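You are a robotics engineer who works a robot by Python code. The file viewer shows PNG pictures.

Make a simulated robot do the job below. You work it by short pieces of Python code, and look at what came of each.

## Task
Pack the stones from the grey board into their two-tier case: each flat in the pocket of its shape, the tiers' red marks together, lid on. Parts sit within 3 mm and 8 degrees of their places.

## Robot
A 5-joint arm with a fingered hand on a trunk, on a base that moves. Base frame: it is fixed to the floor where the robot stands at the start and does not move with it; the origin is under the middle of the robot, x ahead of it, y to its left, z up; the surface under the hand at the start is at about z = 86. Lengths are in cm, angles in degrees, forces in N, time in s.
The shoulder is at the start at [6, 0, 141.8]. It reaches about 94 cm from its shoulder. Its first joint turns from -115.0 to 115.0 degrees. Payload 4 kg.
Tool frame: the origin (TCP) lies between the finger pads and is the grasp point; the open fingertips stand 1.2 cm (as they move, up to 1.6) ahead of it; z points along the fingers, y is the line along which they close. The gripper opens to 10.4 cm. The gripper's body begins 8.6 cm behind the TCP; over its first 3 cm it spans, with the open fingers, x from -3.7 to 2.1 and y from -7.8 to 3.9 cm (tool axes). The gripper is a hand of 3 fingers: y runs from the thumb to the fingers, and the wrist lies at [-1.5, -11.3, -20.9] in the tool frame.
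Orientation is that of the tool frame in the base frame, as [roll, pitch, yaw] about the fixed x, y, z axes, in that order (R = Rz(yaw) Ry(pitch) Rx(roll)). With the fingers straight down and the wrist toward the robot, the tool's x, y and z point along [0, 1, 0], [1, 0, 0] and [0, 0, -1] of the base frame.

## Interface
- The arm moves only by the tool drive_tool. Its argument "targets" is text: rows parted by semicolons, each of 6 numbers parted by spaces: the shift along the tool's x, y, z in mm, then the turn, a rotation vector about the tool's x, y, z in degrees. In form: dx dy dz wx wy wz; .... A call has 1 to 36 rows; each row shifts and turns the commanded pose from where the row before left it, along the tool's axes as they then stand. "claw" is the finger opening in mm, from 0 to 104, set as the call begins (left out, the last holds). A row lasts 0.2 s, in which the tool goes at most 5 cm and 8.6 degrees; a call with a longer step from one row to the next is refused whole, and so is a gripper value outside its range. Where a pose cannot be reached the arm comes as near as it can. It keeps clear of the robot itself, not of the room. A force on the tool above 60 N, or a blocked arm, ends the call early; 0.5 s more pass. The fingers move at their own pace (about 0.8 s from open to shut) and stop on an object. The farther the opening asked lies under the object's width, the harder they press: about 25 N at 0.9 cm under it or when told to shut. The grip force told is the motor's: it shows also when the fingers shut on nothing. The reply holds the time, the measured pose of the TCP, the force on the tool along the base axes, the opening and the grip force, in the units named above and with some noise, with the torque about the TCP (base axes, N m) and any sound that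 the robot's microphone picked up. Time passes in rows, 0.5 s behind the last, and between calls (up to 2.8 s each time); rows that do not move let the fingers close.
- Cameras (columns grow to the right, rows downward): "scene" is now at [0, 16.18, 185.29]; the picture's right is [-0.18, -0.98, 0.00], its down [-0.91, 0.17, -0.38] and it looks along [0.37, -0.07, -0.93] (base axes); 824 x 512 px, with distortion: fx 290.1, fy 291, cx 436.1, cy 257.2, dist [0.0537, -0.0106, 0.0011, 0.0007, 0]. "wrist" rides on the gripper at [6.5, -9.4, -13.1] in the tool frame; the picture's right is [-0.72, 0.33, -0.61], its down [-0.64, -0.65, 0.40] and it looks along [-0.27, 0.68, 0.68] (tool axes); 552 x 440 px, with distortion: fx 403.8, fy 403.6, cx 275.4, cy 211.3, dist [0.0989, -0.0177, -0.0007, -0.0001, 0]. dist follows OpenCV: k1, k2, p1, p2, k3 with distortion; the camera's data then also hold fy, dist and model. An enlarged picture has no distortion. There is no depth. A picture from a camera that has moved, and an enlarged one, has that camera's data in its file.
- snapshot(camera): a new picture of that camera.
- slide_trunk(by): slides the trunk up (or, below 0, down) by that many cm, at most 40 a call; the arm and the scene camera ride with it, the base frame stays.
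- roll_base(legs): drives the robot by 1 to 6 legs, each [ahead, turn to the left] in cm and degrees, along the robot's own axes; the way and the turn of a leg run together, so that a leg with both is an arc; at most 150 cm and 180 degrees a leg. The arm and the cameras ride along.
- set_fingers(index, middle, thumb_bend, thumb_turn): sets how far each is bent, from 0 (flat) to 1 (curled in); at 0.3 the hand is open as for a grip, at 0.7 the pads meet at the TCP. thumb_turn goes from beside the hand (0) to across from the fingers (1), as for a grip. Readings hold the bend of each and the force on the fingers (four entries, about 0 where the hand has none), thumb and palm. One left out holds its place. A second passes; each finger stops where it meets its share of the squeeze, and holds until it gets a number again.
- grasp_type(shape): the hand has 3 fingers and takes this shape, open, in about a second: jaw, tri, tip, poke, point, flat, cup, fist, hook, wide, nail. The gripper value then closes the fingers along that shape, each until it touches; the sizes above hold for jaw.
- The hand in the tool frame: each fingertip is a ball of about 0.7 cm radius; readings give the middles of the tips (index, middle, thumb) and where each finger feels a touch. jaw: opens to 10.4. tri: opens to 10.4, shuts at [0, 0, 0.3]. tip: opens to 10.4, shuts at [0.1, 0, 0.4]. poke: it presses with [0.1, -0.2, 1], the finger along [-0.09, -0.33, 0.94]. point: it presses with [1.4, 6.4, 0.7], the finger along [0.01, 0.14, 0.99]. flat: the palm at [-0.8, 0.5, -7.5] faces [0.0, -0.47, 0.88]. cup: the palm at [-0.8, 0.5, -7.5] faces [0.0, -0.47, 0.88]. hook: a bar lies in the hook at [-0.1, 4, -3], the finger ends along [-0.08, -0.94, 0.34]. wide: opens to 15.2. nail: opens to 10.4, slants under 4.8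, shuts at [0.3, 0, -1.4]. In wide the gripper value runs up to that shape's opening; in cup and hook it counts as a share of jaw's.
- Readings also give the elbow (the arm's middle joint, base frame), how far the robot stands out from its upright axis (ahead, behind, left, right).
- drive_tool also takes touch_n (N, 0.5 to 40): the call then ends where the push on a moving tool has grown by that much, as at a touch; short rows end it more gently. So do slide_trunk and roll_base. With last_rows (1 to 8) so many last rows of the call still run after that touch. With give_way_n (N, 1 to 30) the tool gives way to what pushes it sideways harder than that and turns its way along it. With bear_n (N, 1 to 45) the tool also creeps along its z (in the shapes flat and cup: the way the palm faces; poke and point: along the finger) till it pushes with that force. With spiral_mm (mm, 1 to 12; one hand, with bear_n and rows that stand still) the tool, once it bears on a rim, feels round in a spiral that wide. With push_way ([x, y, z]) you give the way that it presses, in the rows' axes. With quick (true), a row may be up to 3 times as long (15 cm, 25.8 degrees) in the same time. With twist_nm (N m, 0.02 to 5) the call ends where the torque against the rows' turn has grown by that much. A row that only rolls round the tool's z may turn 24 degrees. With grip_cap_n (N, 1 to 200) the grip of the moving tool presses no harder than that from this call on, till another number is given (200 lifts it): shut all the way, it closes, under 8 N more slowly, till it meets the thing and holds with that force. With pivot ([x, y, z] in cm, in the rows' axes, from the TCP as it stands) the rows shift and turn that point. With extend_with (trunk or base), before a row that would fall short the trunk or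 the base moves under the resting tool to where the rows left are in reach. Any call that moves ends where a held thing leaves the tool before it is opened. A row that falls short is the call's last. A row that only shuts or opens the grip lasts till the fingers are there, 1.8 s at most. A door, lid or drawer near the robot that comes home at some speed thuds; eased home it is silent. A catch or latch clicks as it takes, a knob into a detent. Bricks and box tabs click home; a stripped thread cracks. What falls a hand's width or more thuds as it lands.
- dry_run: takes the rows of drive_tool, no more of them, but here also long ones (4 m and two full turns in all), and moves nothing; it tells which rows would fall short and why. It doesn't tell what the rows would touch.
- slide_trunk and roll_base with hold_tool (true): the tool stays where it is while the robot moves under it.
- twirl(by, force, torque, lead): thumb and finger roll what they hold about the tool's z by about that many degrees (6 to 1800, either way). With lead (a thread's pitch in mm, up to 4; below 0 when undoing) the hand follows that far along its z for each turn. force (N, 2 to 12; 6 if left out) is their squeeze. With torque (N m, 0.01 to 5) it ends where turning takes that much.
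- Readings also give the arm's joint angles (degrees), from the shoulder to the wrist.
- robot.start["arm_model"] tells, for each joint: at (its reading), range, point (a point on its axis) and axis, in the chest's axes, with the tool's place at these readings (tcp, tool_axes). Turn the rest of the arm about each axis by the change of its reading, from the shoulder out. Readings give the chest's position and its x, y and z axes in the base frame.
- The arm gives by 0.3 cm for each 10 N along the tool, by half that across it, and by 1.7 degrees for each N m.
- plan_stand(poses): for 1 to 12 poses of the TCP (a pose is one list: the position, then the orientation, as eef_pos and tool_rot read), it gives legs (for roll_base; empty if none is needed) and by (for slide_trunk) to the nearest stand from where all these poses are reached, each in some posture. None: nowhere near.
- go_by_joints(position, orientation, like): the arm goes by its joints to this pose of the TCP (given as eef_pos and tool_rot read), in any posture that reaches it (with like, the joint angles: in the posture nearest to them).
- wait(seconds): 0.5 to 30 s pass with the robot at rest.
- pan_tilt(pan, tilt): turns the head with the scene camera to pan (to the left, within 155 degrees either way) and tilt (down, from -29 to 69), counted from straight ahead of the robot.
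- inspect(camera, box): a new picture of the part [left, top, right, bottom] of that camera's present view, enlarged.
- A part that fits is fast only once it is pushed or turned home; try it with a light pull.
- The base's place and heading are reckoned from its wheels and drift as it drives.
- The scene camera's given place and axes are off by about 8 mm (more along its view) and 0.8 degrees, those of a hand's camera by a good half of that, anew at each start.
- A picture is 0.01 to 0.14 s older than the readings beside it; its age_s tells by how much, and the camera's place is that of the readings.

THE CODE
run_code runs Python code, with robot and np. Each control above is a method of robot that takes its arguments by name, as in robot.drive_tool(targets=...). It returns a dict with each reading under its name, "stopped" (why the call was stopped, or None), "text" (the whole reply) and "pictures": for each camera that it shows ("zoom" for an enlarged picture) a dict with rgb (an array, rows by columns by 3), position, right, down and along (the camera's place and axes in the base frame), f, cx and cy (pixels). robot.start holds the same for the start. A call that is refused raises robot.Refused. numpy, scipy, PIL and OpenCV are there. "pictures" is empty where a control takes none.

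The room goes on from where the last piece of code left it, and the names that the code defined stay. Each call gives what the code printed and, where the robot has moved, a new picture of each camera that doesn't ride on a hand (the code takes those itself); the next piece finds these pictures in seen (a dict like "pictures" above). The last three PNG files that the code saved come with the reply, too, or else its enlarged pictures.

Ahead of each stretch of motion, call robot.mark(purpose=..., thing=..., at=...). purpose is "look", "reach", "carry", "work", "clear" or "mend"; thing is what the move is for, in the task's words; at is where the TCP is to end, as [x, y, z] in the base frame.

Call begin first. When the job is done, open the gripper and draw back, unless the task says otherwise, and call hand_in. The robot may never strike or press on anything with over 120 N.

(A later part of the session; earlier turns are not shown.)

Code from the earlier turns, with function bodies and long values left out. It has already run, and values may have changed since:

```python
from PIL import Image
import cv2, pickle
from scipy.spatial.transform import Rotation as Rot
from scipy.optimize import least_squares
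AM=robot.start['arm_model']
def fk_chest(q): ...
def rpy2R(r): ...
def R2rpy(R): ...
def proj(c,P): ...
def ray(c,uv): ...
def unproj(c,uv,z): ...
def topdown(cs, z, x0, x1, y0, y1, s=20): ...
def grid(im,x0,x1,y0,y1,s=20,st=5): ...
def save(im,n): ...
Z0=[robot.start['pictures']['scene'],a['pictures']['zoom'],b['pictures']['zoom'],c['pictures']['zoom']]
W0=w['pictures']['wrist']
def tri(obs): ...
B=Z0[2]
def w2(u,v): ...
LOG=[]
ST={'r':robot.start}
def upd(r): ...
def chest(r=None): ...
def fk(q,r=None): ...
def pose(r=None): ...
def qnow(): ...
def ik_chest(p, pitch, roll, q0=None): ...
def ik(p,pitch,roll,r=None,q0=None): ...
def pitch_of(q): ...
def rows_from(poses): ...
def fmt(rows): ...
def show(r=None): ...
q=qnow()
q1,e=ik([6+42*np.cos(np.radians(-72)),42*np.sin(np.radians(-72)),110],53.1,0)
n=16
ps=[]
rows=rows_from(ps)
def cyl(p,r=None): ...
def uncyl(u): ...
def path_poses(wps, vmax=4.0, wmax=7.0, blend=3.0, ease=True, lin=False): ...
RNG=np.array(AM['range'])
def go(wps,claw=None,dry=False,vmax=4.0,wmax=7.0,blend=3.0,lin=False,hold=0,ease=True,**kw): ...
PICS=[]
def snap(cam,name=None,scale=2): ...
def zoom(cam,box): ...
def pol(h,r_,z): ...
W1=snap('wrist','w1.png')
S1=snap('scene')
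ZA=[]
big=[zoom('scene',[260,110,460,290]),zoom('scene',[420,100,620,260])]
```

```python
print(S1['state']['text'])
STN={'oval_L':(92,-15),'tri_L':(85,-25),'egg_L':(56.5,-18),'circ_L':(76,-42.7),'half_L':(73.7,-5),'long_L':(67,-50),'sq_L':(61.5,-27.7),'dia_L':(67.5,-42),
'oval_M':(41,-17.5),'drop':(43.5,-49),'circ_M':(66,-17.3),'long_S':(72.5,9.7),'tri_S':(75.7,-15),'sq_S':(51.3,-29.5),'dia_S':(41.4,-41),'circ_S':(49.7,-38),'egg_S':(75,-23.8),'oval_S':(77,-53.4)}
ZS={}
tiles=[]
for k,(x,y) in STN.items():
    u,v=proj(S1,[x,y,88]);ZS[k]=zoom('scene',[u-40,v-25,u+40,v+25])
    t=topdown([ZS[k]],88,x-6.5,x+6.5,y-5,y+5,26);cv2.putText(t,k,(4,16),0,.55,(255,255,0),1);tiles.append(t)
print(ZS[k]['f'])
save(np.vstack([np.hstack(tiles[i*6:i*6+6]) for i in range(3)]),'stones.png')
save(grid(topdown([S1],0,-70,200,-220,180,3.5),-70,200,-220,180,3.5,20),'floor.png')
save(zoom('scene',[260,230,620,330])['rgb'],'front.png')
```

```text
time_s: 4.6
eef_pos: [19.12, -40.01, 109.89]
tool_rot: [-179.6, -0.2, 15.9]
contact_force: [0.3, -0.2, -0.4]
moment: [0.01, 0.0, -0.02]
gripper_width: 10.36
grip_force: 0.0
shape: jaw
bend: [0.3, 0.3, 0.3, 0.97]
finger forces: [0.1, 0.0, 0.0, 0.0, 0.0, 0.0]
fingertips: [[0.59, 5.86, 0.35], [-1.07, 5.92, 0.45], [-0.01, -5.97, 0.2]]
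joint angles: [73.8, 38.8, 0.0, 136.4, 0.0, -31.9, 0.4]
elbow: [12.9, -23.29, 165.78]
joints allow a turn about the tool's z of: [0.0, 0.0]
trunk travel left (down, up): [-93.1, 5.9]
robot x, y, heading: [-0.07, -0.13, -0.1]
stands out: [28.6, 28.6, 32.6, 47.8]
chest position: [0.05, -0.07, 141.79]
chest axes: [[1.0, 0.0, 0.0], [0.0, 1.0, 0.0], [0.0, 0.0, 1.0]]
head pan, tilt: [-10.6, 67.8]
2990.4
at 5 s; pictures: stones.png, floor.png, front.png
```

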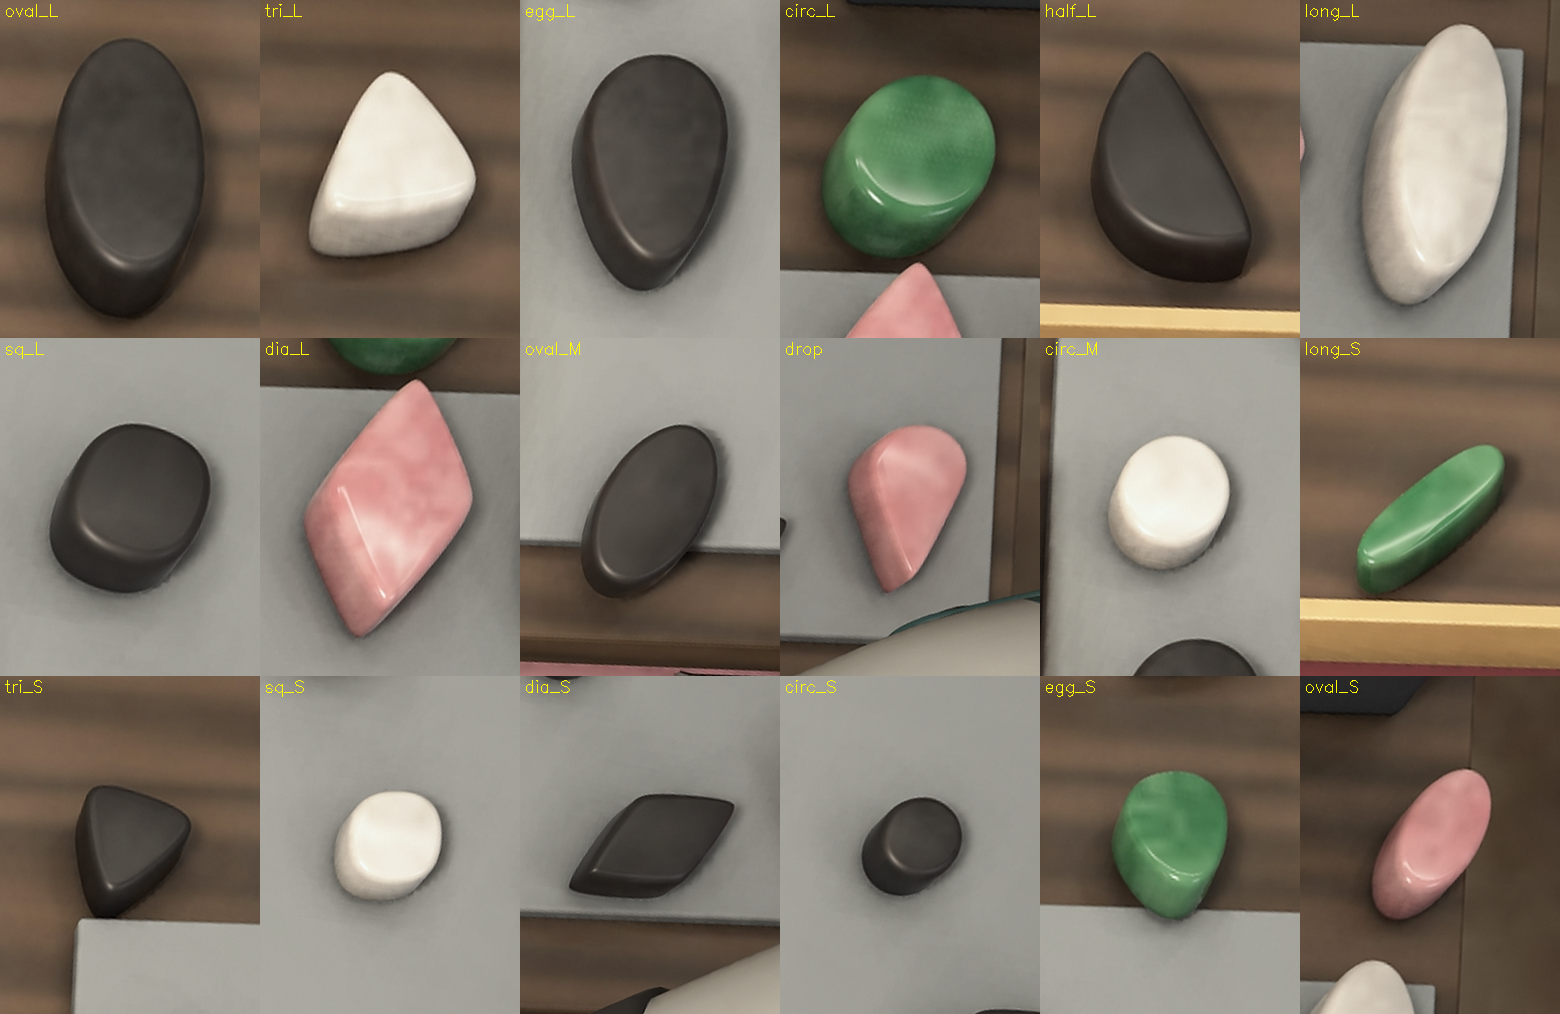

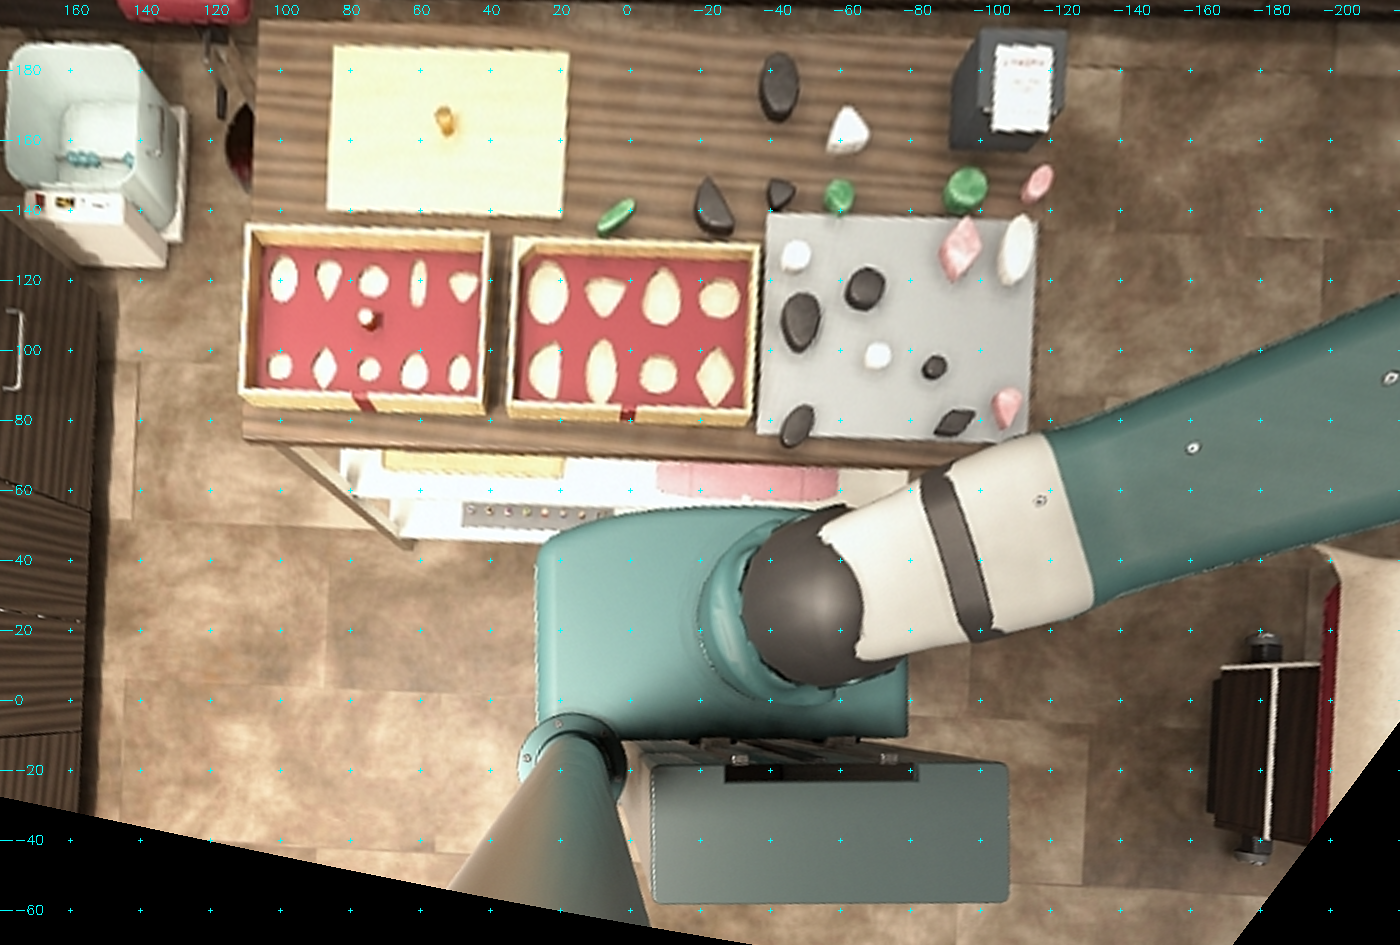

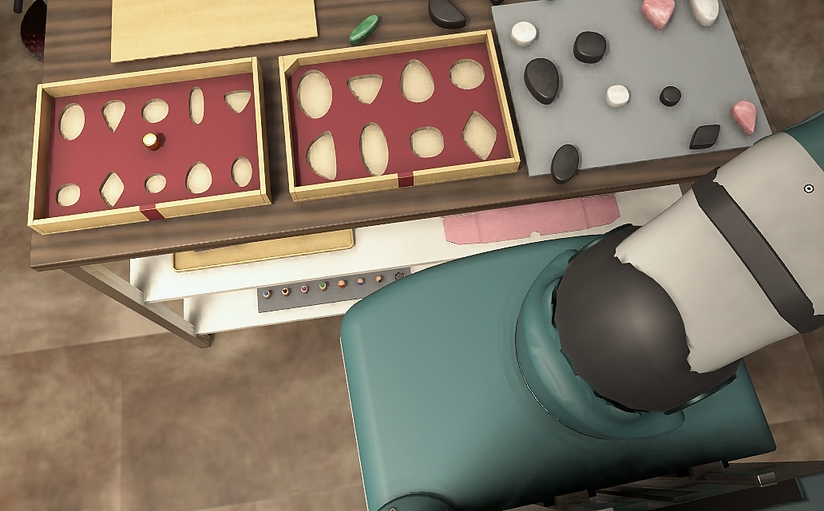

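```python
from scipy import ndimage as ndi
from skimage import measure
''' ''' 
```

```text
Traceback (most recent call last):
  File "code9", line 3, in <module>
    from skimage import measure
ModuleNotFoundError: No module named 'skimage'
at 5 s; pictures: none, as the robot has not moved
```

```python
from scipy import ndimage as ndi
PK0={'oval_L':(61.2,20),'tri_L':(60.8,11.3),'egg_L':(60.6,2.8),'circ_L':(60.3,-5.9),'half_L':(49.5,20.3),'long_L':(49.3,11.9),'sq_L':(49,3.3),'dia_L':(48.7,-5.3),
'oval_M':(63.4,59.8),'drop':(63.5,53),'circ_M':(62.9,46.2),'long_S':(62.7,39.4),'tri_S':(62.4,32.6),'sq_S':(50.2,60.3),'dia_S':(50,53.6),'circ_S':(49.7,46.8),'egg_S':(49.4,40.1),'oval_S':(49.1,33.2)}
LOW=[k for k in PK0 if k.endswith('_L')];UP=[k for k in PK0 if k not in LOW]
def redness(rgb):
    f=rgb.astype(np.float32);return (f[...,0]-f[...,1])/(f[...,0]+f[...,1]+1)
def samp(im,uv):
    uv=np.asarray(uv,np.float32);sh=uv.shape[:-1]
    o=cv2.remap(im,uv[...,0].reshape(sh[0],-1),uv[...,1].reshape(sh[0],-1),cv2.INTER_LINEAR,borderMode=cv2.BORDER_REPLICATE)
    return o.reshape(sh+im.shape[2:])
def rim_pts(c,uv0,rmax,n=120):
    f=cv2.GaussianBlur(c['rgb'].astype(np.float32),(0,0),0.8)
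    th=np.arange(n)*2*np.pi/n;rs=np.arange(2,rmax,0.25)
    uv=np.array(uv0)+rs[None,:,None]*np.stack([np.cos(th),np.sin(th)],-1)[:,None,:]
    pr=samp(f,uv);rd=(pr[...,0]-pr[...,1])/(pr[...,0]+pr[...,1]+1)
    out=[]
    for i in range(n):
        j=np.argmax(rd[i]>0.27)
        if rd[i,j]<=0.27 or j<14 or j>len(rs)-16: continue
        a_=pr[i,j-12];b_=pr[i,j+12];d=b_-a_;t=(pr[i,j-12:j+13]-a_)@d/(d@d)
        ch=pr[i,j-12:j+13,0]-1.12*pr[i,j-12:j+13,1];t=(ch-ch[0])/(ch[-1]-ch[0])
        k=np.argmax(t>0.5);fr=k-1+(0.5-t[k-1])/(t[k]-t[k-1])
        p=np.array(uv0)+(rs[j-12]+fr*0.25)*np.array([np.cos(th[i]),np.sin(th[i])])
        if 2<p[0]<c['rgb'].shape[1]-3 and 2<p[1]<c['rgb'].shape[0]-3: out.append(p)
    return np.array(out)
ZP={};RIM={};tiles=[]
for k,(x,y) in PK0.items():
    u,v=proj(S1,[x,y,87.6]);ZP[k]=c=zoom('scene',[u-40,v-25,u+40,v+25])
    uv0=proj(c,[x,y,87.6]);RIM[k]=rim_pts(c,uv0,170)
    t=topdown([c],87.6,x-6.5,x+6.5,y-5,y+5,26);P=unproj(c,RIM[k],87.6)
    for p in P: cv2.circle(t,(int((y+5-p[1])*26),int((x+6.5-p[0])*26)),1,(0,255,0),-1)
    cv2.putText(t,k,(4,16),0,.55,(255,255,0),1);tiles.append(t)
save(np.vstack([np.hstack(tiles[i*6:i*6+6]) for i in range(3)]),'pockets.png')
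```

```text
Traceback (most recent call last):
  File "code10", line 34, in <module>
    save(np.vstack([np.hstack(tiles[i*6:i*6+6]) for i in range(3)]),'pockets.png')
                    ~~~~~~~~~^^^^^^^^^^^^^^^^^^
ValueError: all the input array dimensions except for the concatenation axis must match exactly, but along dimension 0, the array at index 0 has size 338 and the array at index 2 has size 337
at 5 s; pictures: 062_zoom.png, 063_zoom.png, 064_zoom.png
```

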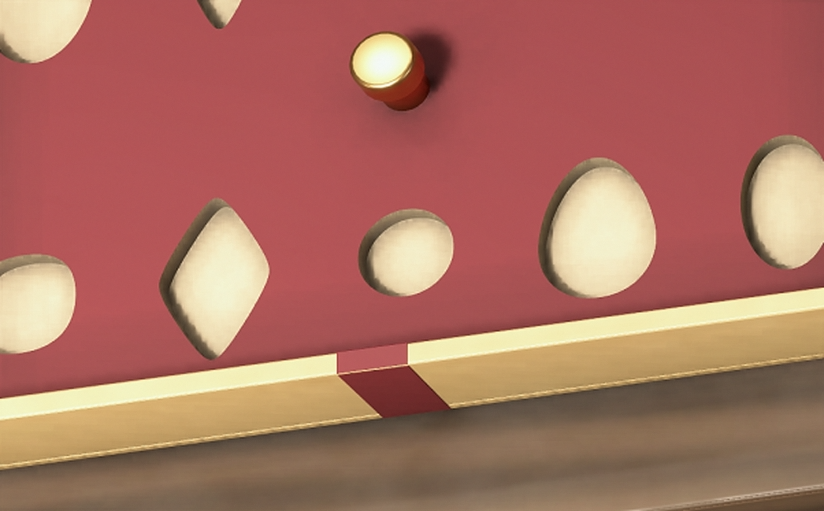

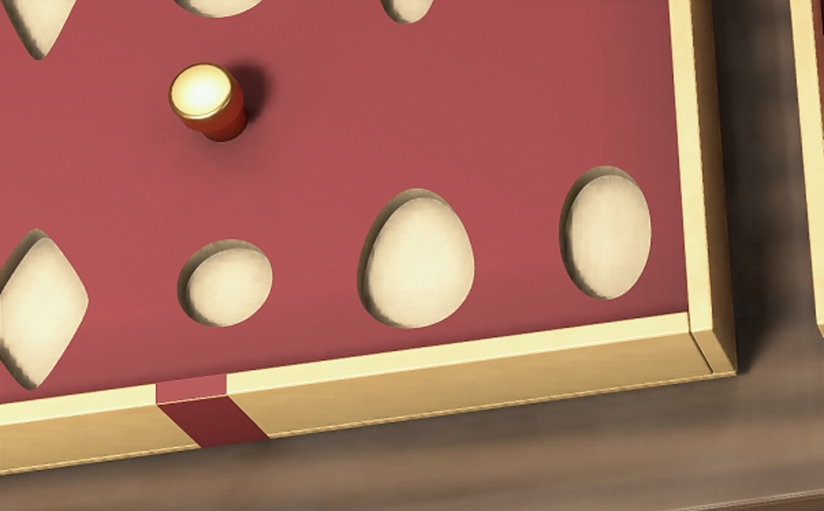

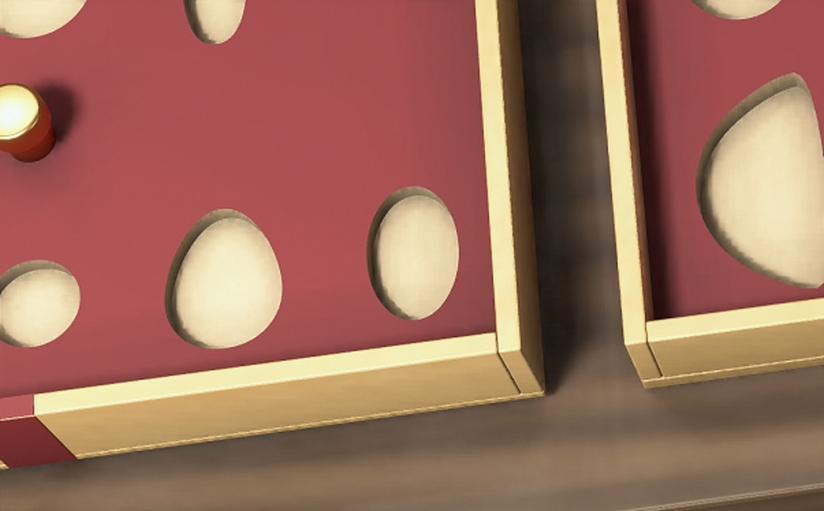

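```python
def sheet(tiles,n):
    h=max(t.shape[0] for t in tiles);w_=max(t.shape[1] for t in tiles);m=(len(tiles)+n-1)//n
    o=np.zeros((h*m,w_*n,3),np.uint8)
    for i,t in enumerate(tiles): o[i//n*h:i//n*h+t.shape[0],i%n*w_:i%n*w_+t.shape[1]]=t
    return o
save(sheet(tiles,6),'pockets.png')
```

```text
at 5 s; pictures: pockets.png
```

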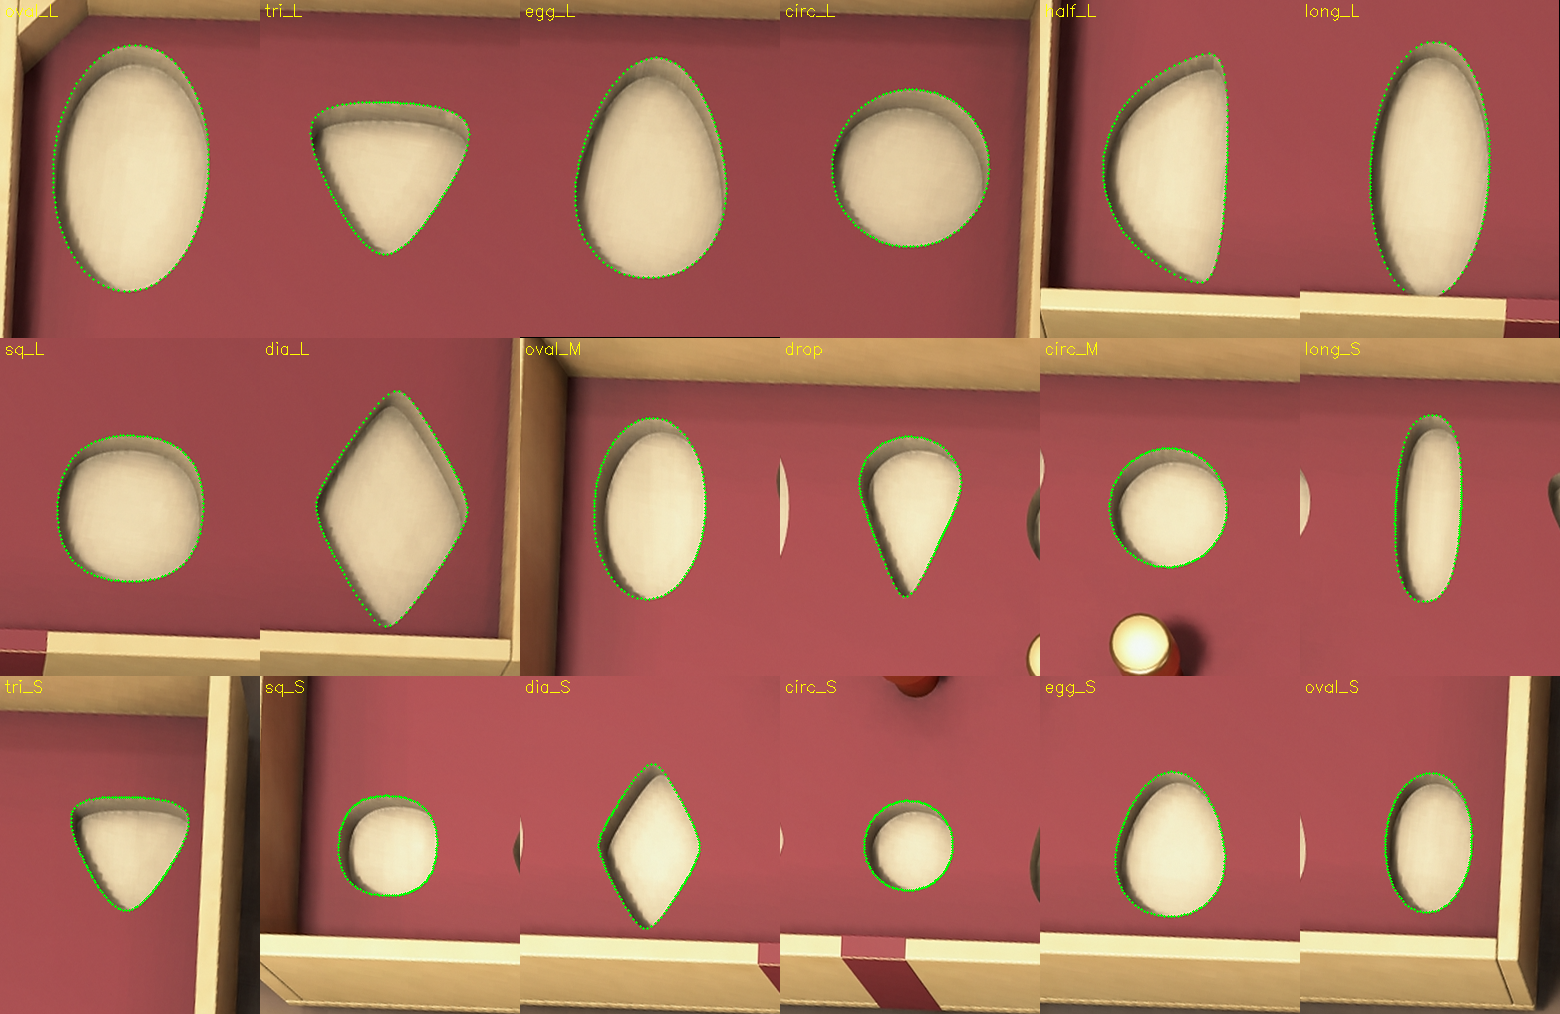

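```python
W0['state']={k:v for k,v in robot.start.items() if k!='pictures'};W0['cam']='wrist'
for c in Z0: c['state']=W0['state'];c['cam']='scene'
W2=snap('wrist')
print(W0['position'],W1['position'])
for c in (W0,W1,W2):
    p,R=pose(c['state']);print(R.T@(c['position']-p),R.T@c['right'],R.T@c['down'],R.T@c['along'])
def crop(c,l,t,r,b,s):
    im=cv2.resize(c['rgb'][t:b,l:r],None,fx=s,fy=s,interpolation=cv2.INTER_CUBIC);return im
def tips_world(st):
    p,R=pose(st);return p+np.array(st['fingertips'])@R.T
im=crop(B,490,330,590,430,6)
for P in tips_world(B['state']):
    u,v=proj(B,P);rr=0.7*B['f']/((P-B['position'])@B['along']);cv2.circle(im,(int((u+.5-490)*6),int((v+.5-330)*6)),int(rr*6),(255,255,0),1)
zf=zoom('wrist',[250,130,390,240]);im2=zf['rgb'].copy()
for P in tips_world(zf['state']):
    u,v=proj(zf,P);rr=0.7*zf['f']/((P-zf['position'])@zf['along']);cv2.circle(im2,(int(u),int(v)),int(rr),(255,255,0),1);print(u,v,rr)
save(sheet([im,im2],2),'tips.png')
save(cv2.resize(W2['rgb'],None,fx=1.5,fy=1.5),'w2.png')
```

```text
[ 20.04   8.79 102.93] [ 28.03   7.3  114.42]
[  6.53  -9.3  -12.92] [-0.72  0.33 -0.61] [-0.64 -0.65  0.4 ] [-0.27  0.68  0.68]
[  6.45  -9.21 -13.12] [-0.72  0.33 -0.61] [-0.64 -0.65  0.41] [-0.27  0.68  0.68]
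[  6.7   -9.46 -13.13] [-0.72  0.33 -0.61] [-0.64 -0.65  0.4 ] [-0.27  0.68  0.68]
185.94695840191764 277.658142797317 52.76517266042793
268.5118226041015 357.0419305622887 51.425696795670916
-166.11821131574345 1223.3877569524955 84.79719888231054
at 5 s; pictures: tips.png, w2.png
```

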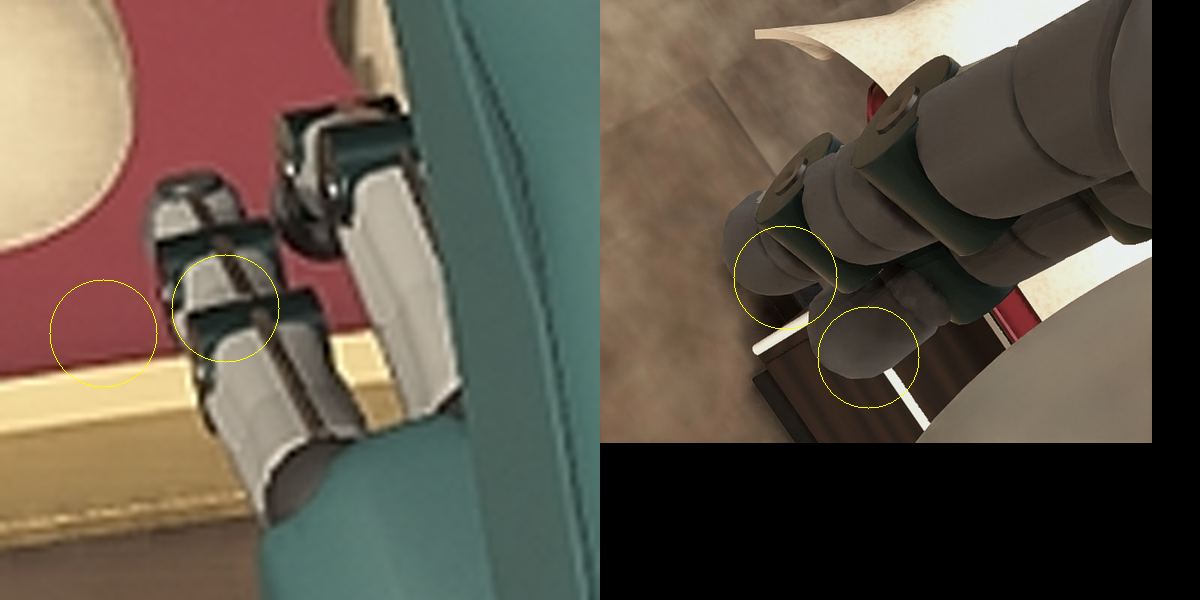

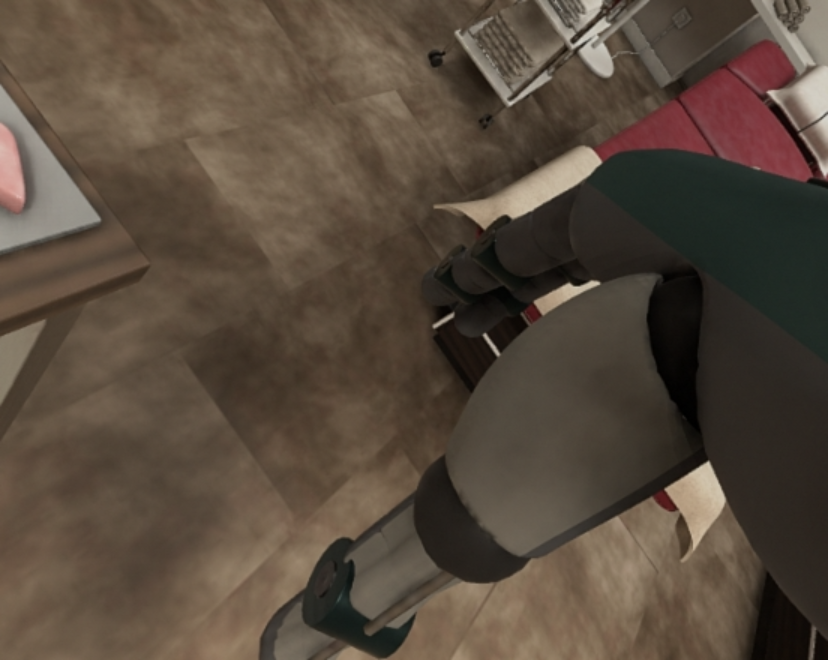

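```python
CN={'L_fl':(68,23.5),'L_fr':(67,-10.5),'L_nl':(43.5,26),'L_nr':(42.5,-9.5),'U_fl':(70,64),'U_fr':(69,30),'U_nl':(45.5,65),'U_nr':(44,30),'lid_nl':(74,52.5),'lid_nr':(73,18.5),'lid_fl':(97,52),'lid_fr':(96,17),'knobU':(57,47),'knobLid':(86,35.5),'markL':(43,7.8),'markU':(45,47.8)}
ZC={};tiles=[]
for k,(x,y) in CN.items():
    u,v=proj(S1,[x,y,87.6]);ZC[k]=c=zoom('scene',[u-40,v-25,u+40,v+25])
    t=grid(topdown([c],87.6,np.round(x)-4,np.round(x)+4,np.round(y)-4,np.round(y)+4,40),np.round(x)-4,np.round(x)+4,np.round(y)-4,np.round(y)+4,40,2)
    cv2.putText(t,k,(220,310),0,.55,(255,255,0),1);tiles.append(t)
save(sheet(tiles,4),'corners.png')
```

```text
at 5 s; pictures: corners.png
```

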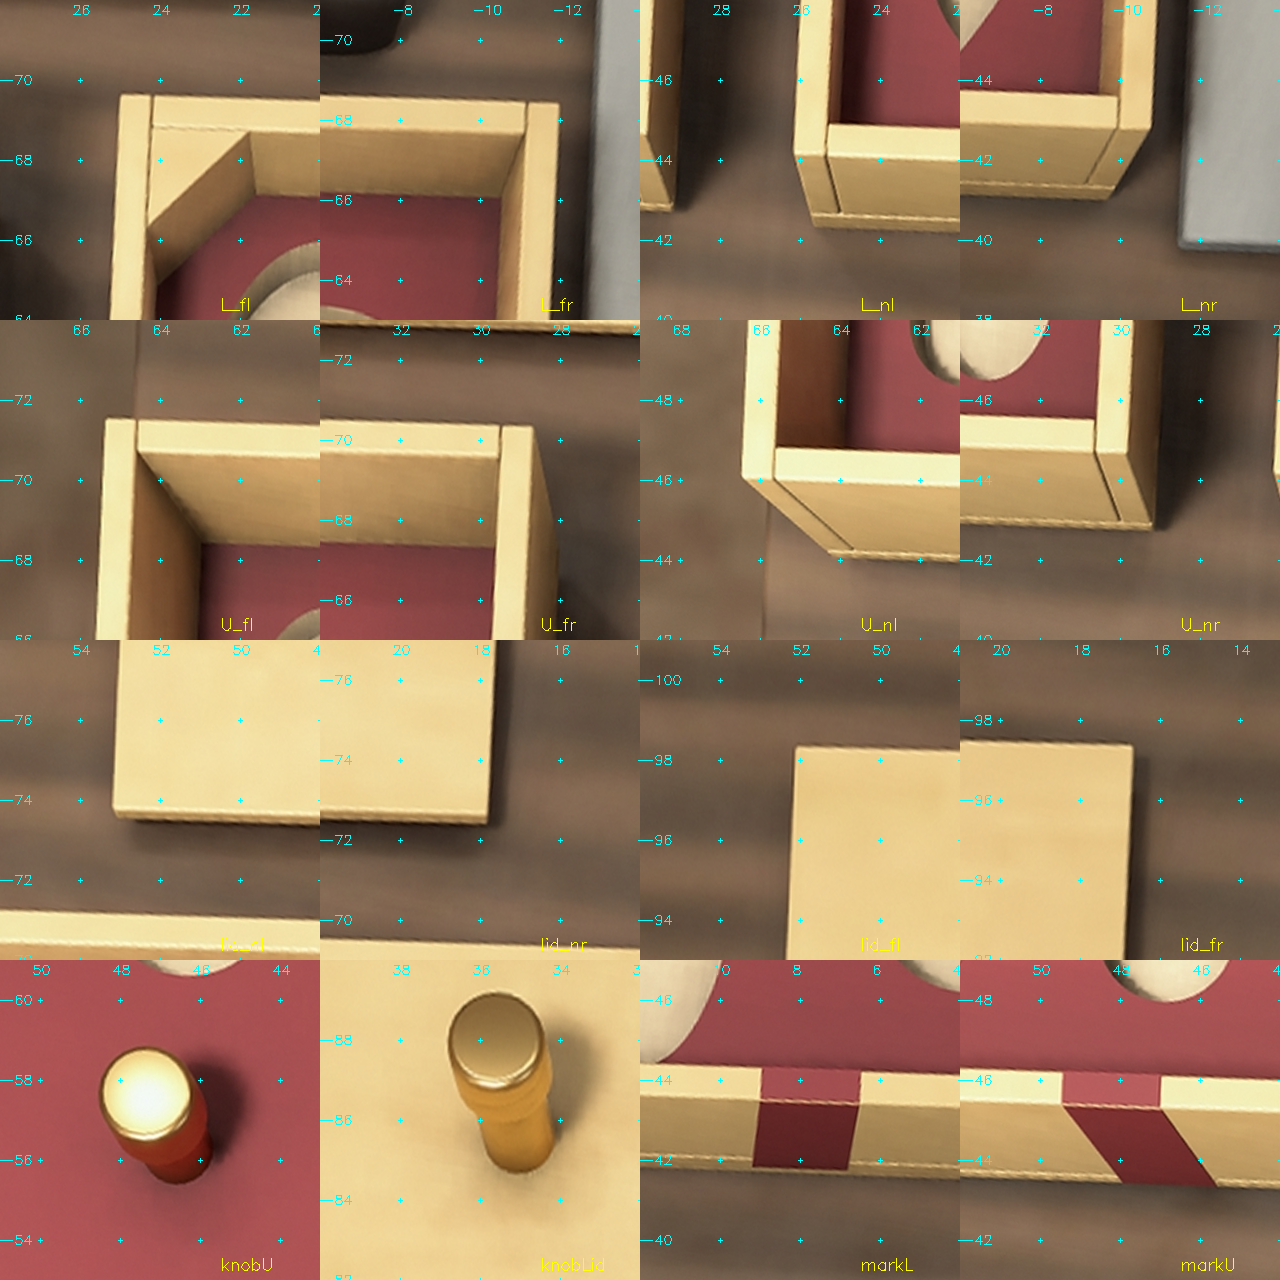

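```python
CAL={'scene':np.zeros(6),'wrist':np.zeros(6)}
def fix(c,d=None):
    d=CAL[c['cam']] if d is None else d
    R=np.stack([c['right'],c['down'],c['along']],1);u,_,vt=np.linalg.svd(R);R=u@vt
    o=dict(c);o['position']=c['position']+R@d[:3];R=R@Rot.from_rotvec(np.radians(d[3:])).as_matrix()
    o['right'],o['down'],o['along']=R.T;return o
def px(P): return proj(S1,[P[0],P[1],87.6])
OB={'L':[((1,1,'top'),(69.625,24.975)),((1,-1,'top'),(68.425,-11.975)),((-1,1,'top'),(44.175,26.15)),((-1,-1,'top'),(42.8,-10.775)),((-1,1,'bot'),(42.325,25.7)),((-1,-1,'bot'),(41.025,-9.8)),((1,1,'in'),(68.825,24.175)),((1,-1,'in'),(67.675,-11.15)),((1,-1,'foam'),(66.1,-10.525))],
'U':[((1,1,'top'),(71.525,65.35)),((1,-1,'top'),(70.325,28.675)),((-1,1,'top'),(46.05,66.425)),((-1,-1,'top'),(44.65,29.825)),((-1,1,'bot'),(44.1,64.2)),((-1,-1,'bot'),(42.75,29.175)),((1,1,'in'),(70.7,64.55)),((1,1,'foam'),(68.425,62.975))],
'D':[((-1,1,'top'),(73.85,53.175)),((-1,-1,'top'),(72.675,17.8)),((1,1,'top'),(98.35,52.1)),((1,-1,'top'),(97.375,16.675))]}
WR=[]
for c,cs in ((W0,{'oval_L':(136,148),'tri_L':(298,272),'egg_L':(427,392),'circ_L':(553,489)}),(W1,{'tri_L':(170,262),'egg_L':(321,390),'circ_L':(461,489),'sq_L':(195,543),'dia_L':(380,675)})):
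    for k,uv in cs.items(): WR.append((c,k,rim_pts(c,w2(*uv),62,60)))
def sdist(poly,P):
    # signed distance of points P to a star-shaped closed polygon
    A=poly;Bq=np.roll(poly,-1,0);d=Bq-A;L2=(d*d).sum(1)+1e-12
    t=np.clip(((P[:,None]-A)*d).sum(-1)/L2,0,1);D=P[:,None]-A-t[...,None]*d;n=np.linalg.norm(D,axis=-1);j=n.argmin(1);i=np.arange(len(P))
    ar=np.sign((A[:,0]*Bq[:,1]-A[:,1]*Bq[:,0]).sum())
    sg=np.sign(D[i,j,0]*d[j,1]-D[i,j,1]*d[j,0])*ar
    return n[i,j]*sg
def R2(a): a=np.radians(a);return np.array([[np.cos(a),-np.sin(a)],[np.sin(a),np.cos(a)]])
def boxpt(b,sx,sy,kind):
    cx,cy,yw,W,L,zt,zb,zf_,t=b;i=t if kind in('in','foam') else 0
    return np.r_[np.array([cx,cy])+R2(yw)@[sx*(W/2-i),sy*(L/2-i)],{'top':zt,'in':zt,'bot':zb,'foam':zf_}[kind]]
def unpack(x):
    ds,dw=x[:6],x[6:12];W,L,t=x[12:15]
    bL=[*x[15:18],W,L,x[18],x[19],x[20],t];bU=[*x[21:24],W,L,x[24],x[25],x[26],t];bD=[*x[27:30],W,L,x[30],0,0,t]
    return ds,dw,{'L':bL,'U':bU,'D':bD},x[31:37],x[37:43]
tipsB=[(490+192/6-.5,330+222/6-.5),(490+325/6-.5,330+207/6-.5)]
def res(x,v=False):
    ds,dw,bx,e0,e1=unpack(x);r=[ds[:3]/.7,ds[3:]/.6,dw[:3]/.35,dw[3:]/.35,e0[:3]/.04,e0[3:]/.08,e1[:3]/.04,e1[3:]/.08]
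    S=fix(S1,ds)
    for k in OB:
        e=np.array([proj(S,boxpt(bx[k],*a_))-px(P) for a_,P in OB[k]]).ravel()/.12;r.append(e)
        if v: print(k,e)
    for c,k,pts in WR:
        cc=fix(c,dw+(e0 if c is W0 else e1));poly=proj(cc,unproj(fix(ZP[k],ds),RIM[k],bx['L'][7]));e=sdist(poly,pts)
        r.append(e/1.5)
        if v: print(k,np.round([e.mean(),e.std()],2),end=';')
    e=(proj(fix(B,ds),tips_world(B['state'])[:2])-tipsB).ravel()/2.5;r.append(e)
    e2=(proj(fix(zf,dw),tips_world(zf['state'])[:2])-[(175,245),(263,328)]).ravel()/10;r.append(e2)
    e3=np.r_[proj(fix(W1,dw+e1),boxpt(bx['L'],1,-1,'top'))-w2(581,447),proj(fix(W1,dw+e1),boxpt(bx['D'],-1,-1,'top'))-w2(345,30),proj(fix(W0,dw+e0),boxpt(bx['D'],-1,-1,'top'))-w2(368,160)]/1.5;r.append(e3)
    if v: print('\n',e,e2,e3)
    return np.concatenate(r)
x0=np.r_[np.zeros(12),24.8,36,.8,55,7.5,-2,90.2,86,87.6,56,46,-2,90.2,86,87.6,85,35,-2,87,np.zeros(12)]
s=least_squares(res,x0,loss='soft_l1');res(s.x,True);ds,dw,bx,e0,e1=unpack(s.x)
print(ds,dw,e0,e1);print({k:np.round(v,2) for k,v in bx.items()});print(np.sqrt(np.diag(np.linalg.inv(s.jac.T@s.jac)))[:31])
```

```text
L [ 0.2  -0.01 -0.31 -0.14  0.39 -0.02  0.2  -0.    1.1  -0.95 -1.13  0.08 -1.09  0.2  -0.2  -0.05  0.27  1.23]
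U [ 1.35  0.37  0.18  0.   -0.68  0.12 -0.44 -0.84 -0.3   0.72  0.17 -0.2  -0.17  0.13  0.4  -0.39]
D [-0.91  0.97  0.35 -0.32  0.07 -0.38  0.36 -0.95]
oval_L [0.01 0.27];tri_L [0.23 0.26];egg_L [0.03 0.26];circ_L [0.21 0.2 ];tri_L [0.17 0.11];egg_L [0.14 0.2 ];circ_L [0.16 0.11];sq_L [0.1  0.19];dia_L [0.17 0.16];
 [ 0.25  1.02 -0.46  0.2 ] [ 0.6   0.21  0.01 -0.14] [  0.37   0.9  -55.17  21.86 -34.1    2.88]
[-0.03  0.88 -0.14 -0.16 -0.76  1.03] [ 0.19  0.25 -0.16 -0.45 -0.35 -0.18] [ 0.01 -0.   -0.   -0.01 -0.   -0.03] [-0.01  0.    0.   -0.   -0.02  0.02]
{'L': array([53.9 ,  8.79, -3.29, 24.89, 35.92, 89.89, 85.81, 87.52,  0.76]), 'U': array([56.21, 48.16, -3.29, 24.89, 35.92, 90.62, 86.34, 87.48,  0.76]), 'D': array([85.76, 36.24, -3.29, 24.89, 35.92, 87.01,  0.  ,  0.  ,  0.76])}
[0.34 0.37 0.56 0.19 0.17 0.35 0.13 0.13 0.22 0.29 0.27 0.17 0.16 0.22 0.03 0.22 0.14 0.39 0.22 0.26 0.17 0.4  0.31 0.39 0.29 0.31 0.3  0.46 0.37 0.39 0.33]
at 5 s; pictures: none, as the robot has not moved
```

```python
import inspect as _i
def res(x,v=False):
    ds,dw,bx,e0,e1=unpack(x);r=[ds[:3]/.7,ds[3:]/.6,dw[:3]/.35,dw[3:]/.35,e0[:3]/.04,e0[3:]/.08,e1[:3]/.04,e1[3:]/.08]
    S=fix(S1,ds)
    for k in OB:
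        e=np.array([proj(S,boxpt(bx[k],*a_))-px(P) for a_,P in OB[k]]).ravel()/.12;r.append(e)
    for c,k,pts in WR:
        cc=fix(c,dw+(e0 if c is W0 else e1));poly=proj(cc,unproj(fix(ZP[k],ds),RIM[k],bx['L'][7]));e=sdist(poly,pts)
        r.append((e-0.15)/1.0)
    e=(proj(fix(B,ds),tips_world(B['state'])[:2])-tipsB).ravel()/2.5;r.append(e)
    e2=(proj(fix(zf,dw),tips_world(zf['state'])[:2])-[(175,245),(263,328)]).ravel()/10;r.append(e2)
    e3=np.r_[proj(fix(W1,dw+e1),boxpt(bx['L'],1,-1,'top'))-w2(581,447),proj(fix(W1,dw+e1),boxpt(bx['D'],1,-1,'top'))-w2(345,30),proj(fix(W0,dw+e0),boxpt(bx['D'],1,-1,'top'))-w2(368,160)]/1.0;r.append(e3)
    if v: print(e,e2,e3)
    return np.concatenate(r)
s=least_squares(res,s.x,loss='soft_l1');res(s.x,True);ds,dw,BX,e0,e1=unpack(s.x)
print(ds,dw);print({k:np.round(v,2) for k,v in BX.items()})
CAL['scene']=ds.copy();CAL['wrist']=dw.copy()
# pocket shapes as support functions in each tier's frame
NA=120;TH=np.arange(NA)*2*np.pi/NA;NV=np.stack([np.cos(TH),np.sin(TH)],1)
def poly_from_h(h):
    h2=np.roll(h,-1);N2=np.roll(NV,-1,0);det=NV[:,0]*N2[:,1]-NV[:,1]*N2[:,0]
    return np.stack([(h*N2[:,1]-h2*NV[:,1])/det,(h2*NV[:,0]-h*N2[:,0])/det],1)
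PK={}
for k in PK0:
    t='L' if k in LOW else 'U';b_=BX[t]
    P=(unproj(fix(ZP[k]),RIM[k],b_[7])[:,:2]-b_[:2])@R2(b_[2])
    cen=(P.max(0)+P.min(0))/2
    if k=='long_L': cen[0]=-5.62
    Q=P-cen
    PK[k]={'tier':t,'c':cen,'raw':Q}
    print(k,cen,P.max(0)-P.min(0),len(P))
```

```text
[ 0.35  1.07 -0.35  0.26] [ 0.51  0.22 -0.12 -0.15] [ 0.13  1.8   1.57  0.27  0.4  -0.4 ]
[-0.24  0.62 -0.05 -0.3  -0.64  0.99] [ 0.17  0.28 -0.25 -0.38 -0.28 -0.19]
{'L': array([53.87,  8.78, -3.26, 24.86, 35.93, 89.86, 85.79, 87.63,  0.79]), 'U': array([56.25, 48.16, -3.28, 24.86, 35.93, 90.39, 86.09, 87.25,  0.79]), 'D': array([86.01, 36.28, -3.27, 24.86, 35.93, 86.47,  0.  ,  0.  ,  0.79])}
oval_L [ 5.77 12.86] [9.42 5.96] 120
tri_L [5.29 4.28] [5.8  6.05] 120
egg_L [ 5.79 -4.3 ] [8.4  5.76] 120
circ_L [  5.77 -12.88] [5.99 5.96] 120
half_L [-5.84 12.87] [8.78 4.75] 120
long_L [-5.62  4.3 ] [9.53 4.54] 114
sq_L [-5.85 -4.28] [5.57 5.56] 120
dia_L [ -5.85 -12.86] [8.99 5.75] 120
oval_M [ 6.6  13.73] [7.01 4.35] 120
drop [6.64 6.85] [6.17 3.96] 120
circ_M [ 6.61 -0.02] [4.58 4.56] 120
long_S [ 6.62 -6.89] [7.22 2.54] 120
tri_S [  6.28 -13.77] [4.37 4.56] 120
sq_S [-6.66 13.72] [3.86 3.85] 120
dia_S [-6.63  6.85] [6.36 3.94] 120
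circ_S [-6.66 -0.02] [3.46 3.43] 120
egg_S [-6.65 -6.89] [5.58 4.25] 120
oval_S [ -6.65 -13.77] [5.38 3.35] 120
at 5 s; pictures: none, as the robot has not moved
```

```python
for k in PK:
    Q=PK[k]['raw']
    Q=np.vstack([Q,Q*([-1,1] if k=='half_L' else [1,-1])])
    if k.split('_')[0] in('oval','long','sq','dia','circ'): Q=np.vstack([Q,-Q])
    if k=='long_L':
        Q=PK[k]['raw']+PK[k]['c']-[-5.82,4.3];PK[k]['c']=np.array([-5.82,4.3]);Q=Q[Q[:,0]>-3];Q=np.vstack([Q,Q*[1,-1]]);Q=np.vstack([Q,-Q])
    h=(Q@NV.T).max(0)-0.02;PK[k]['h']=h;PK[k]['poly']=poly_from_h(h)
    print(k,np.round([h[0],h[30],h[60],h[90]],2),end='; ')
    if k.startswith('tri'): print('\n',h[::10])
SP={'L':{'c':0.2,'T':2.7,'rho':0.4},'U':{'c':0.2,'T':2.0,'rho':0.35}}
from scipy.spatial import ConvexHull,HalfspaceIntersection
def inset(h,d):
    hs=HalfspaceIntersection(np.c_[NV,-(h-d)],np.zeros(2));P=hs.intersections;return P[ConvexHull(P).vertices]
def stone_pts(k,c=None,T=None,rho=None):
    sp=SP[PK[k]['tier']];c=sp['c'] if c is None else c;T=PK[k].get('T',sp['T']) if T is None else T;rho=sp['rho'] if rho is None else rho
    out=[]
    for a_ in (0,30,60,90):
        d=rho*(1-np.cos(np.radians(a_)));z=rho*(1-np.sin(np.radians(a_)));P=inset(PK[k]['h'],c+d)
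        out+= [np.c_[P,np.full(len(P),z)],np.c_[P,np.full(len(P),T-z)]]
    return np.vstack(out)
def Rz(a): return Rot.from_euler('z',a,degrees=True).as_matrix()
def sil(c,Pw):
    uv=proj(c,Pw);return uv[ConvexHull(uv).vertices]
def resample(poly,n):
    Pq=np.vstack([poly,poly[:1]]);d=np.r_[0,np.cumsum(np.linalg.norm(np.diff(Pq,axis=0),axis=1))]
    t=np.arange(n)*d[-1]/n;f=lambda t:np.stack([np.interp(t%d[-1],d,Pq[:,0]),np.interp(t%d[-1],d,Pq[:,1])],1)
    p=f(t);e=d[-1]/n*.5;tg=f(t+e)-f(t-e);tg/=np.linalg.norm(tg,axis=1)[:,None]
    ar=np.sign((poly[:,0]*np.roll(poly[:,1],-1)-poly[:,1]*np.roll(poly[:,0],-1)).sum())
    return p,ar*np.stack([tg[:,1],-tg[:,0]],1)
def featimg(c,sig=0.8):
    key='_f%g'%sig
    if key not in c:
        f=np.sqrt(cv2.GaussianBlur(c['rgb'].astype(np.float32),(0,0),sig)+8)*16
        m=f.mean(-1,keepdims=True);c[key]=np.ascontiguousarray(np.concatenate([m,2.5*(f-m)],-1))
    return c[key]
def edges(c,poly,R,n=90,mask=None,thr=2.0,sig=0.8):
    p,nr=resample(poly,n);ts=np.arange(-R-1.5,R+1.51,0.5);f=featimg(c,sig)
    pr=samp(f,p[:,None]+ts[None,:,None]*nr[:,None]);g=np.linalg.norm(pr[:,4:]-pr[:,:-4],axis=-1)/2;t=ts[2:-2]
    sc=g*np.exp(-.5*(t/(0.8*R))**2);j=np.clip(sc.argmax(1),1,len(t)-2);i=np.arange(n)
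    a_,b_,c_=g[i,j-1],g[i,j],g[i,j+1];off=np.clip(.5*(a_-c_)/np.minimum(a_-2*b_+c_,-1e-6),-1,1)
    e=p+(t[j]+.5*off)[:,None]*nr;h,w_=f.shape[:2]
    ok=(b_>thr)&(e[:,0]>2)&(e[:,0]<w_-3)&(e[:,1]>2)&(e[:,1]<h-3)
    if mask is not None: ok&=samp(mask.astype(np.float32),e[:,None])[:,0]<0.01
    return e[ok]
ZT=85.8;ZB=86.1
YAW0={'oval_L':0,'tri_L':-52,'egg_L':178,'circ_L':0,'half_L':25,'long_L':-6,'sq_L':-14,'dia_L':-5,'oval_M':-22,'drop':-5,'circ_M':0,'long_S':-52,'tri_S':-17,'sq_S':0,'dia_S':-62,'circ_S':0,'egg_S':180,'oval_S':-25}
ONB=['egg_L','long_L','sq_L','dia_L','oval_M','drop','circ_M','sq_S','dia_S','circ_S']
SC={'oval_L':(91.7,-14.8),'tri_L':(85.2,-24.8),'egg_L':(56.4,-18),'circ_L':(76.1,-42.7),'half_L':(73.7,-5.3),'long_L':(67.2,-50.2),'sq_L':(61.4,-27.7),'dia_L':(67.5,-42),'oval_M':(40.8,-17.5),'drop':(43.4,-48.8),'circ_M':(66.1,-17.3),'long_S':(72.0,9.7),'tri_S':(75.6,-14.7),'sq_S':(51.3,-29.4),'dia_S':(41.3,-41.1),'circ_S':(49.7,-38.1),'egg_S':(75,-23.8),'oval_S':(77,-53.5)}
SS={};tiles=[];EDG={}
for k in STN:
    c=fix(ZS[k]);z0=ZB if k in ONB else ZT;sp=SP[PK[k]['tier']]
    p=unproj(c,proj(ZS[k],[*SC[k],88]),z0+sp['T']/2);x=np.array([p[0],p[1],YAW0[k],sp['T'],sp['c']]);xi=x.copy()
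    for R in (14,10,6,4,3):
        mk=lambda x:sil(c,stone_pts(k,x[4],x[3])@Rz(x[2]).T+[x[0],x[1],z0])
        e=edges(c,mk(x),R,thr=1.0,sig=1.0)
        x=least_squares(lambda x:np.r_[sdist(mk(x),e),(x[2]-xi[2])/30,(x[3]-xi[3])/.5,(x[4]-xi[4])/.1],x,loss='cauchy',f_scale=R/4,diff_step=None,x_scale=[1,1,10,1,1]).x
    SS[k]={'p':np.array([x[0],x[1],z0]),'yaw':x[2],'T':x[3],'c':x[4]};EDG[k]=e
    print(k,x,'rms %.2f'%np.median(np.abs(sdist(mk(x),e))))
    im=c['rgb'].copy();cv2.polylines(im,[np.round(mk(x)*8).astype(np.int32)],True,(0,255,0),1,cv2.LINE_AA,3);u,v=mk(x).mean(0).astype(int)
    tiles.append(im[max(0,v-130):v+130,u-115:u+115])
save(sheet(tiles,6),'fit.png')
```

```text
oval_L [4.69 2.96 4.69 2.96]; tri_L [2.88 3.01 2.88 3.01]; 
 [2.88 3.44 3.6  3.01 2.16 2.6  2.88 2.6  2.16 3.01 3.6  3.44]
egg_L [4.18 2.86 4.18 2.86]; circ_L [2.97 2.96 2.97 2.96]; half_L [4.37 2.36 4.37 2.36]; long_L [4.86 2.25 4.86 2.25]; sq_L [2.77 2.76 2.77 2.76]; dia_L [4.47 2.86 4.47 2.86]; oval_M [3.49 2.16 3.49 2.16]; drop [3.07 1.96 3.07 1.96]; circ_M [2.27 2.26 2.27 2.26]; long_S [3.59 1.25 3.59 1.25]; tri_S [2.16 2.26 2.16 2.26]; 
 [2.16 2.57 2.69 2.26 1.63 1.96 2.16 1.96 1.63 2.26 2.69 2.57]
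sq_S [1.91 1.91 1.91 1.91]; dia_S [3.16 1.95 3.16 1.95]; circ_S [1.71 1.7  1.71 1.7 ]; egg_S [2.77 2.11 2.77 2.11]; oval_S [2.67 1.65 2.67 1.65]; oval_L [ 90.59 -13.81   4.47   2.35   0.17] rms 0.14
tri_L [ 83.23 -23.46 -53.93   2.23   0.14] rms 0.15
egg_L [ 55.1  -16.51 179.93   2.31   0.16] rms 0.21
circ_L [ 74.39 -41.22  -3.5    2.3    0.17] rms 0.24
half_L [72.33 -3.34 28.57  3.21  0.18] rms 0.39
long_L [ 65.16 -48.44  -6.68   2.18   0.11] rms 0.34
sq_L [ 59.96 -26.17 -22.25   2.3    0.15] rms 0.15
dia_L [ 65.59 -40.28  -8.49   2.26   0.13] rms 0.12
oval_M [ 39.72 -15.91 -30.54   1.79   0.14] rms 0.17
drop [ 41.73 -46.95  -4.55   1.81   0.14] rms 0.13
circ_M [ 65.12 -16.01  24.37   1.72   0.14] rms 0.22
long_S [ 71.79  10.86 -53.03   1.88   0.17] rms 0.23
Traceback (most recent call last):
  File "code16", line 57, in <lambda>
    x=least_squares(lambda x:np.r_[sdist(mk(x),e),(x[2]-xi[2])/30,(x[3]-xi[3])/.5,(x[4]-xi[4])/.1],x,loss='cauchy',f_scale=R/4,diff_step=None,x_scale=[1,1,10,1,1]).x
                                         ~~^^^
  File "code16", line 55, in <lambda>
    mk=lambda x:sil(c,stone_pts(k,x[4],x[3])@Rz(x[2]).T+[x[0],x[1],z0])
                      ~~~~~~~~~^^^^^^^^^^^^^
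  File "code16", line 19, in stone_pts
    d=rho*(1-np.cos(np.radians(a_)));z=rho*(1-np.sin(np.radians(a_)));P=inset(PK[k]['h'],c+d)
                                                                        ~~~~~^^^^^^^^^^^^^^^^
  File "code16", line 14, in inset
    hs=HalfspaceIntersection(np.c_[NV,-(h-d)],np.zeros(2));P=hs.intersections;return P[ConvexHull(P).vertices]
scipy.spatial._qhull.QhullError: QH6023 qhull input error: feasible point is not clearly inside halfspace
feasible point:      0      0 
     halfspace:      1      0 
     at offset: 3.816947095818688  and distance: 3.816947095818688 
The halfspace was at index 0

While executing:  | qhull H 
Options selected for Qhull 2020.2.r 2020/08/31:
  run-id 1372826672  Halfspace  _maxoutside  0
at 5 s; pictures: none, as the robot has not moved
```

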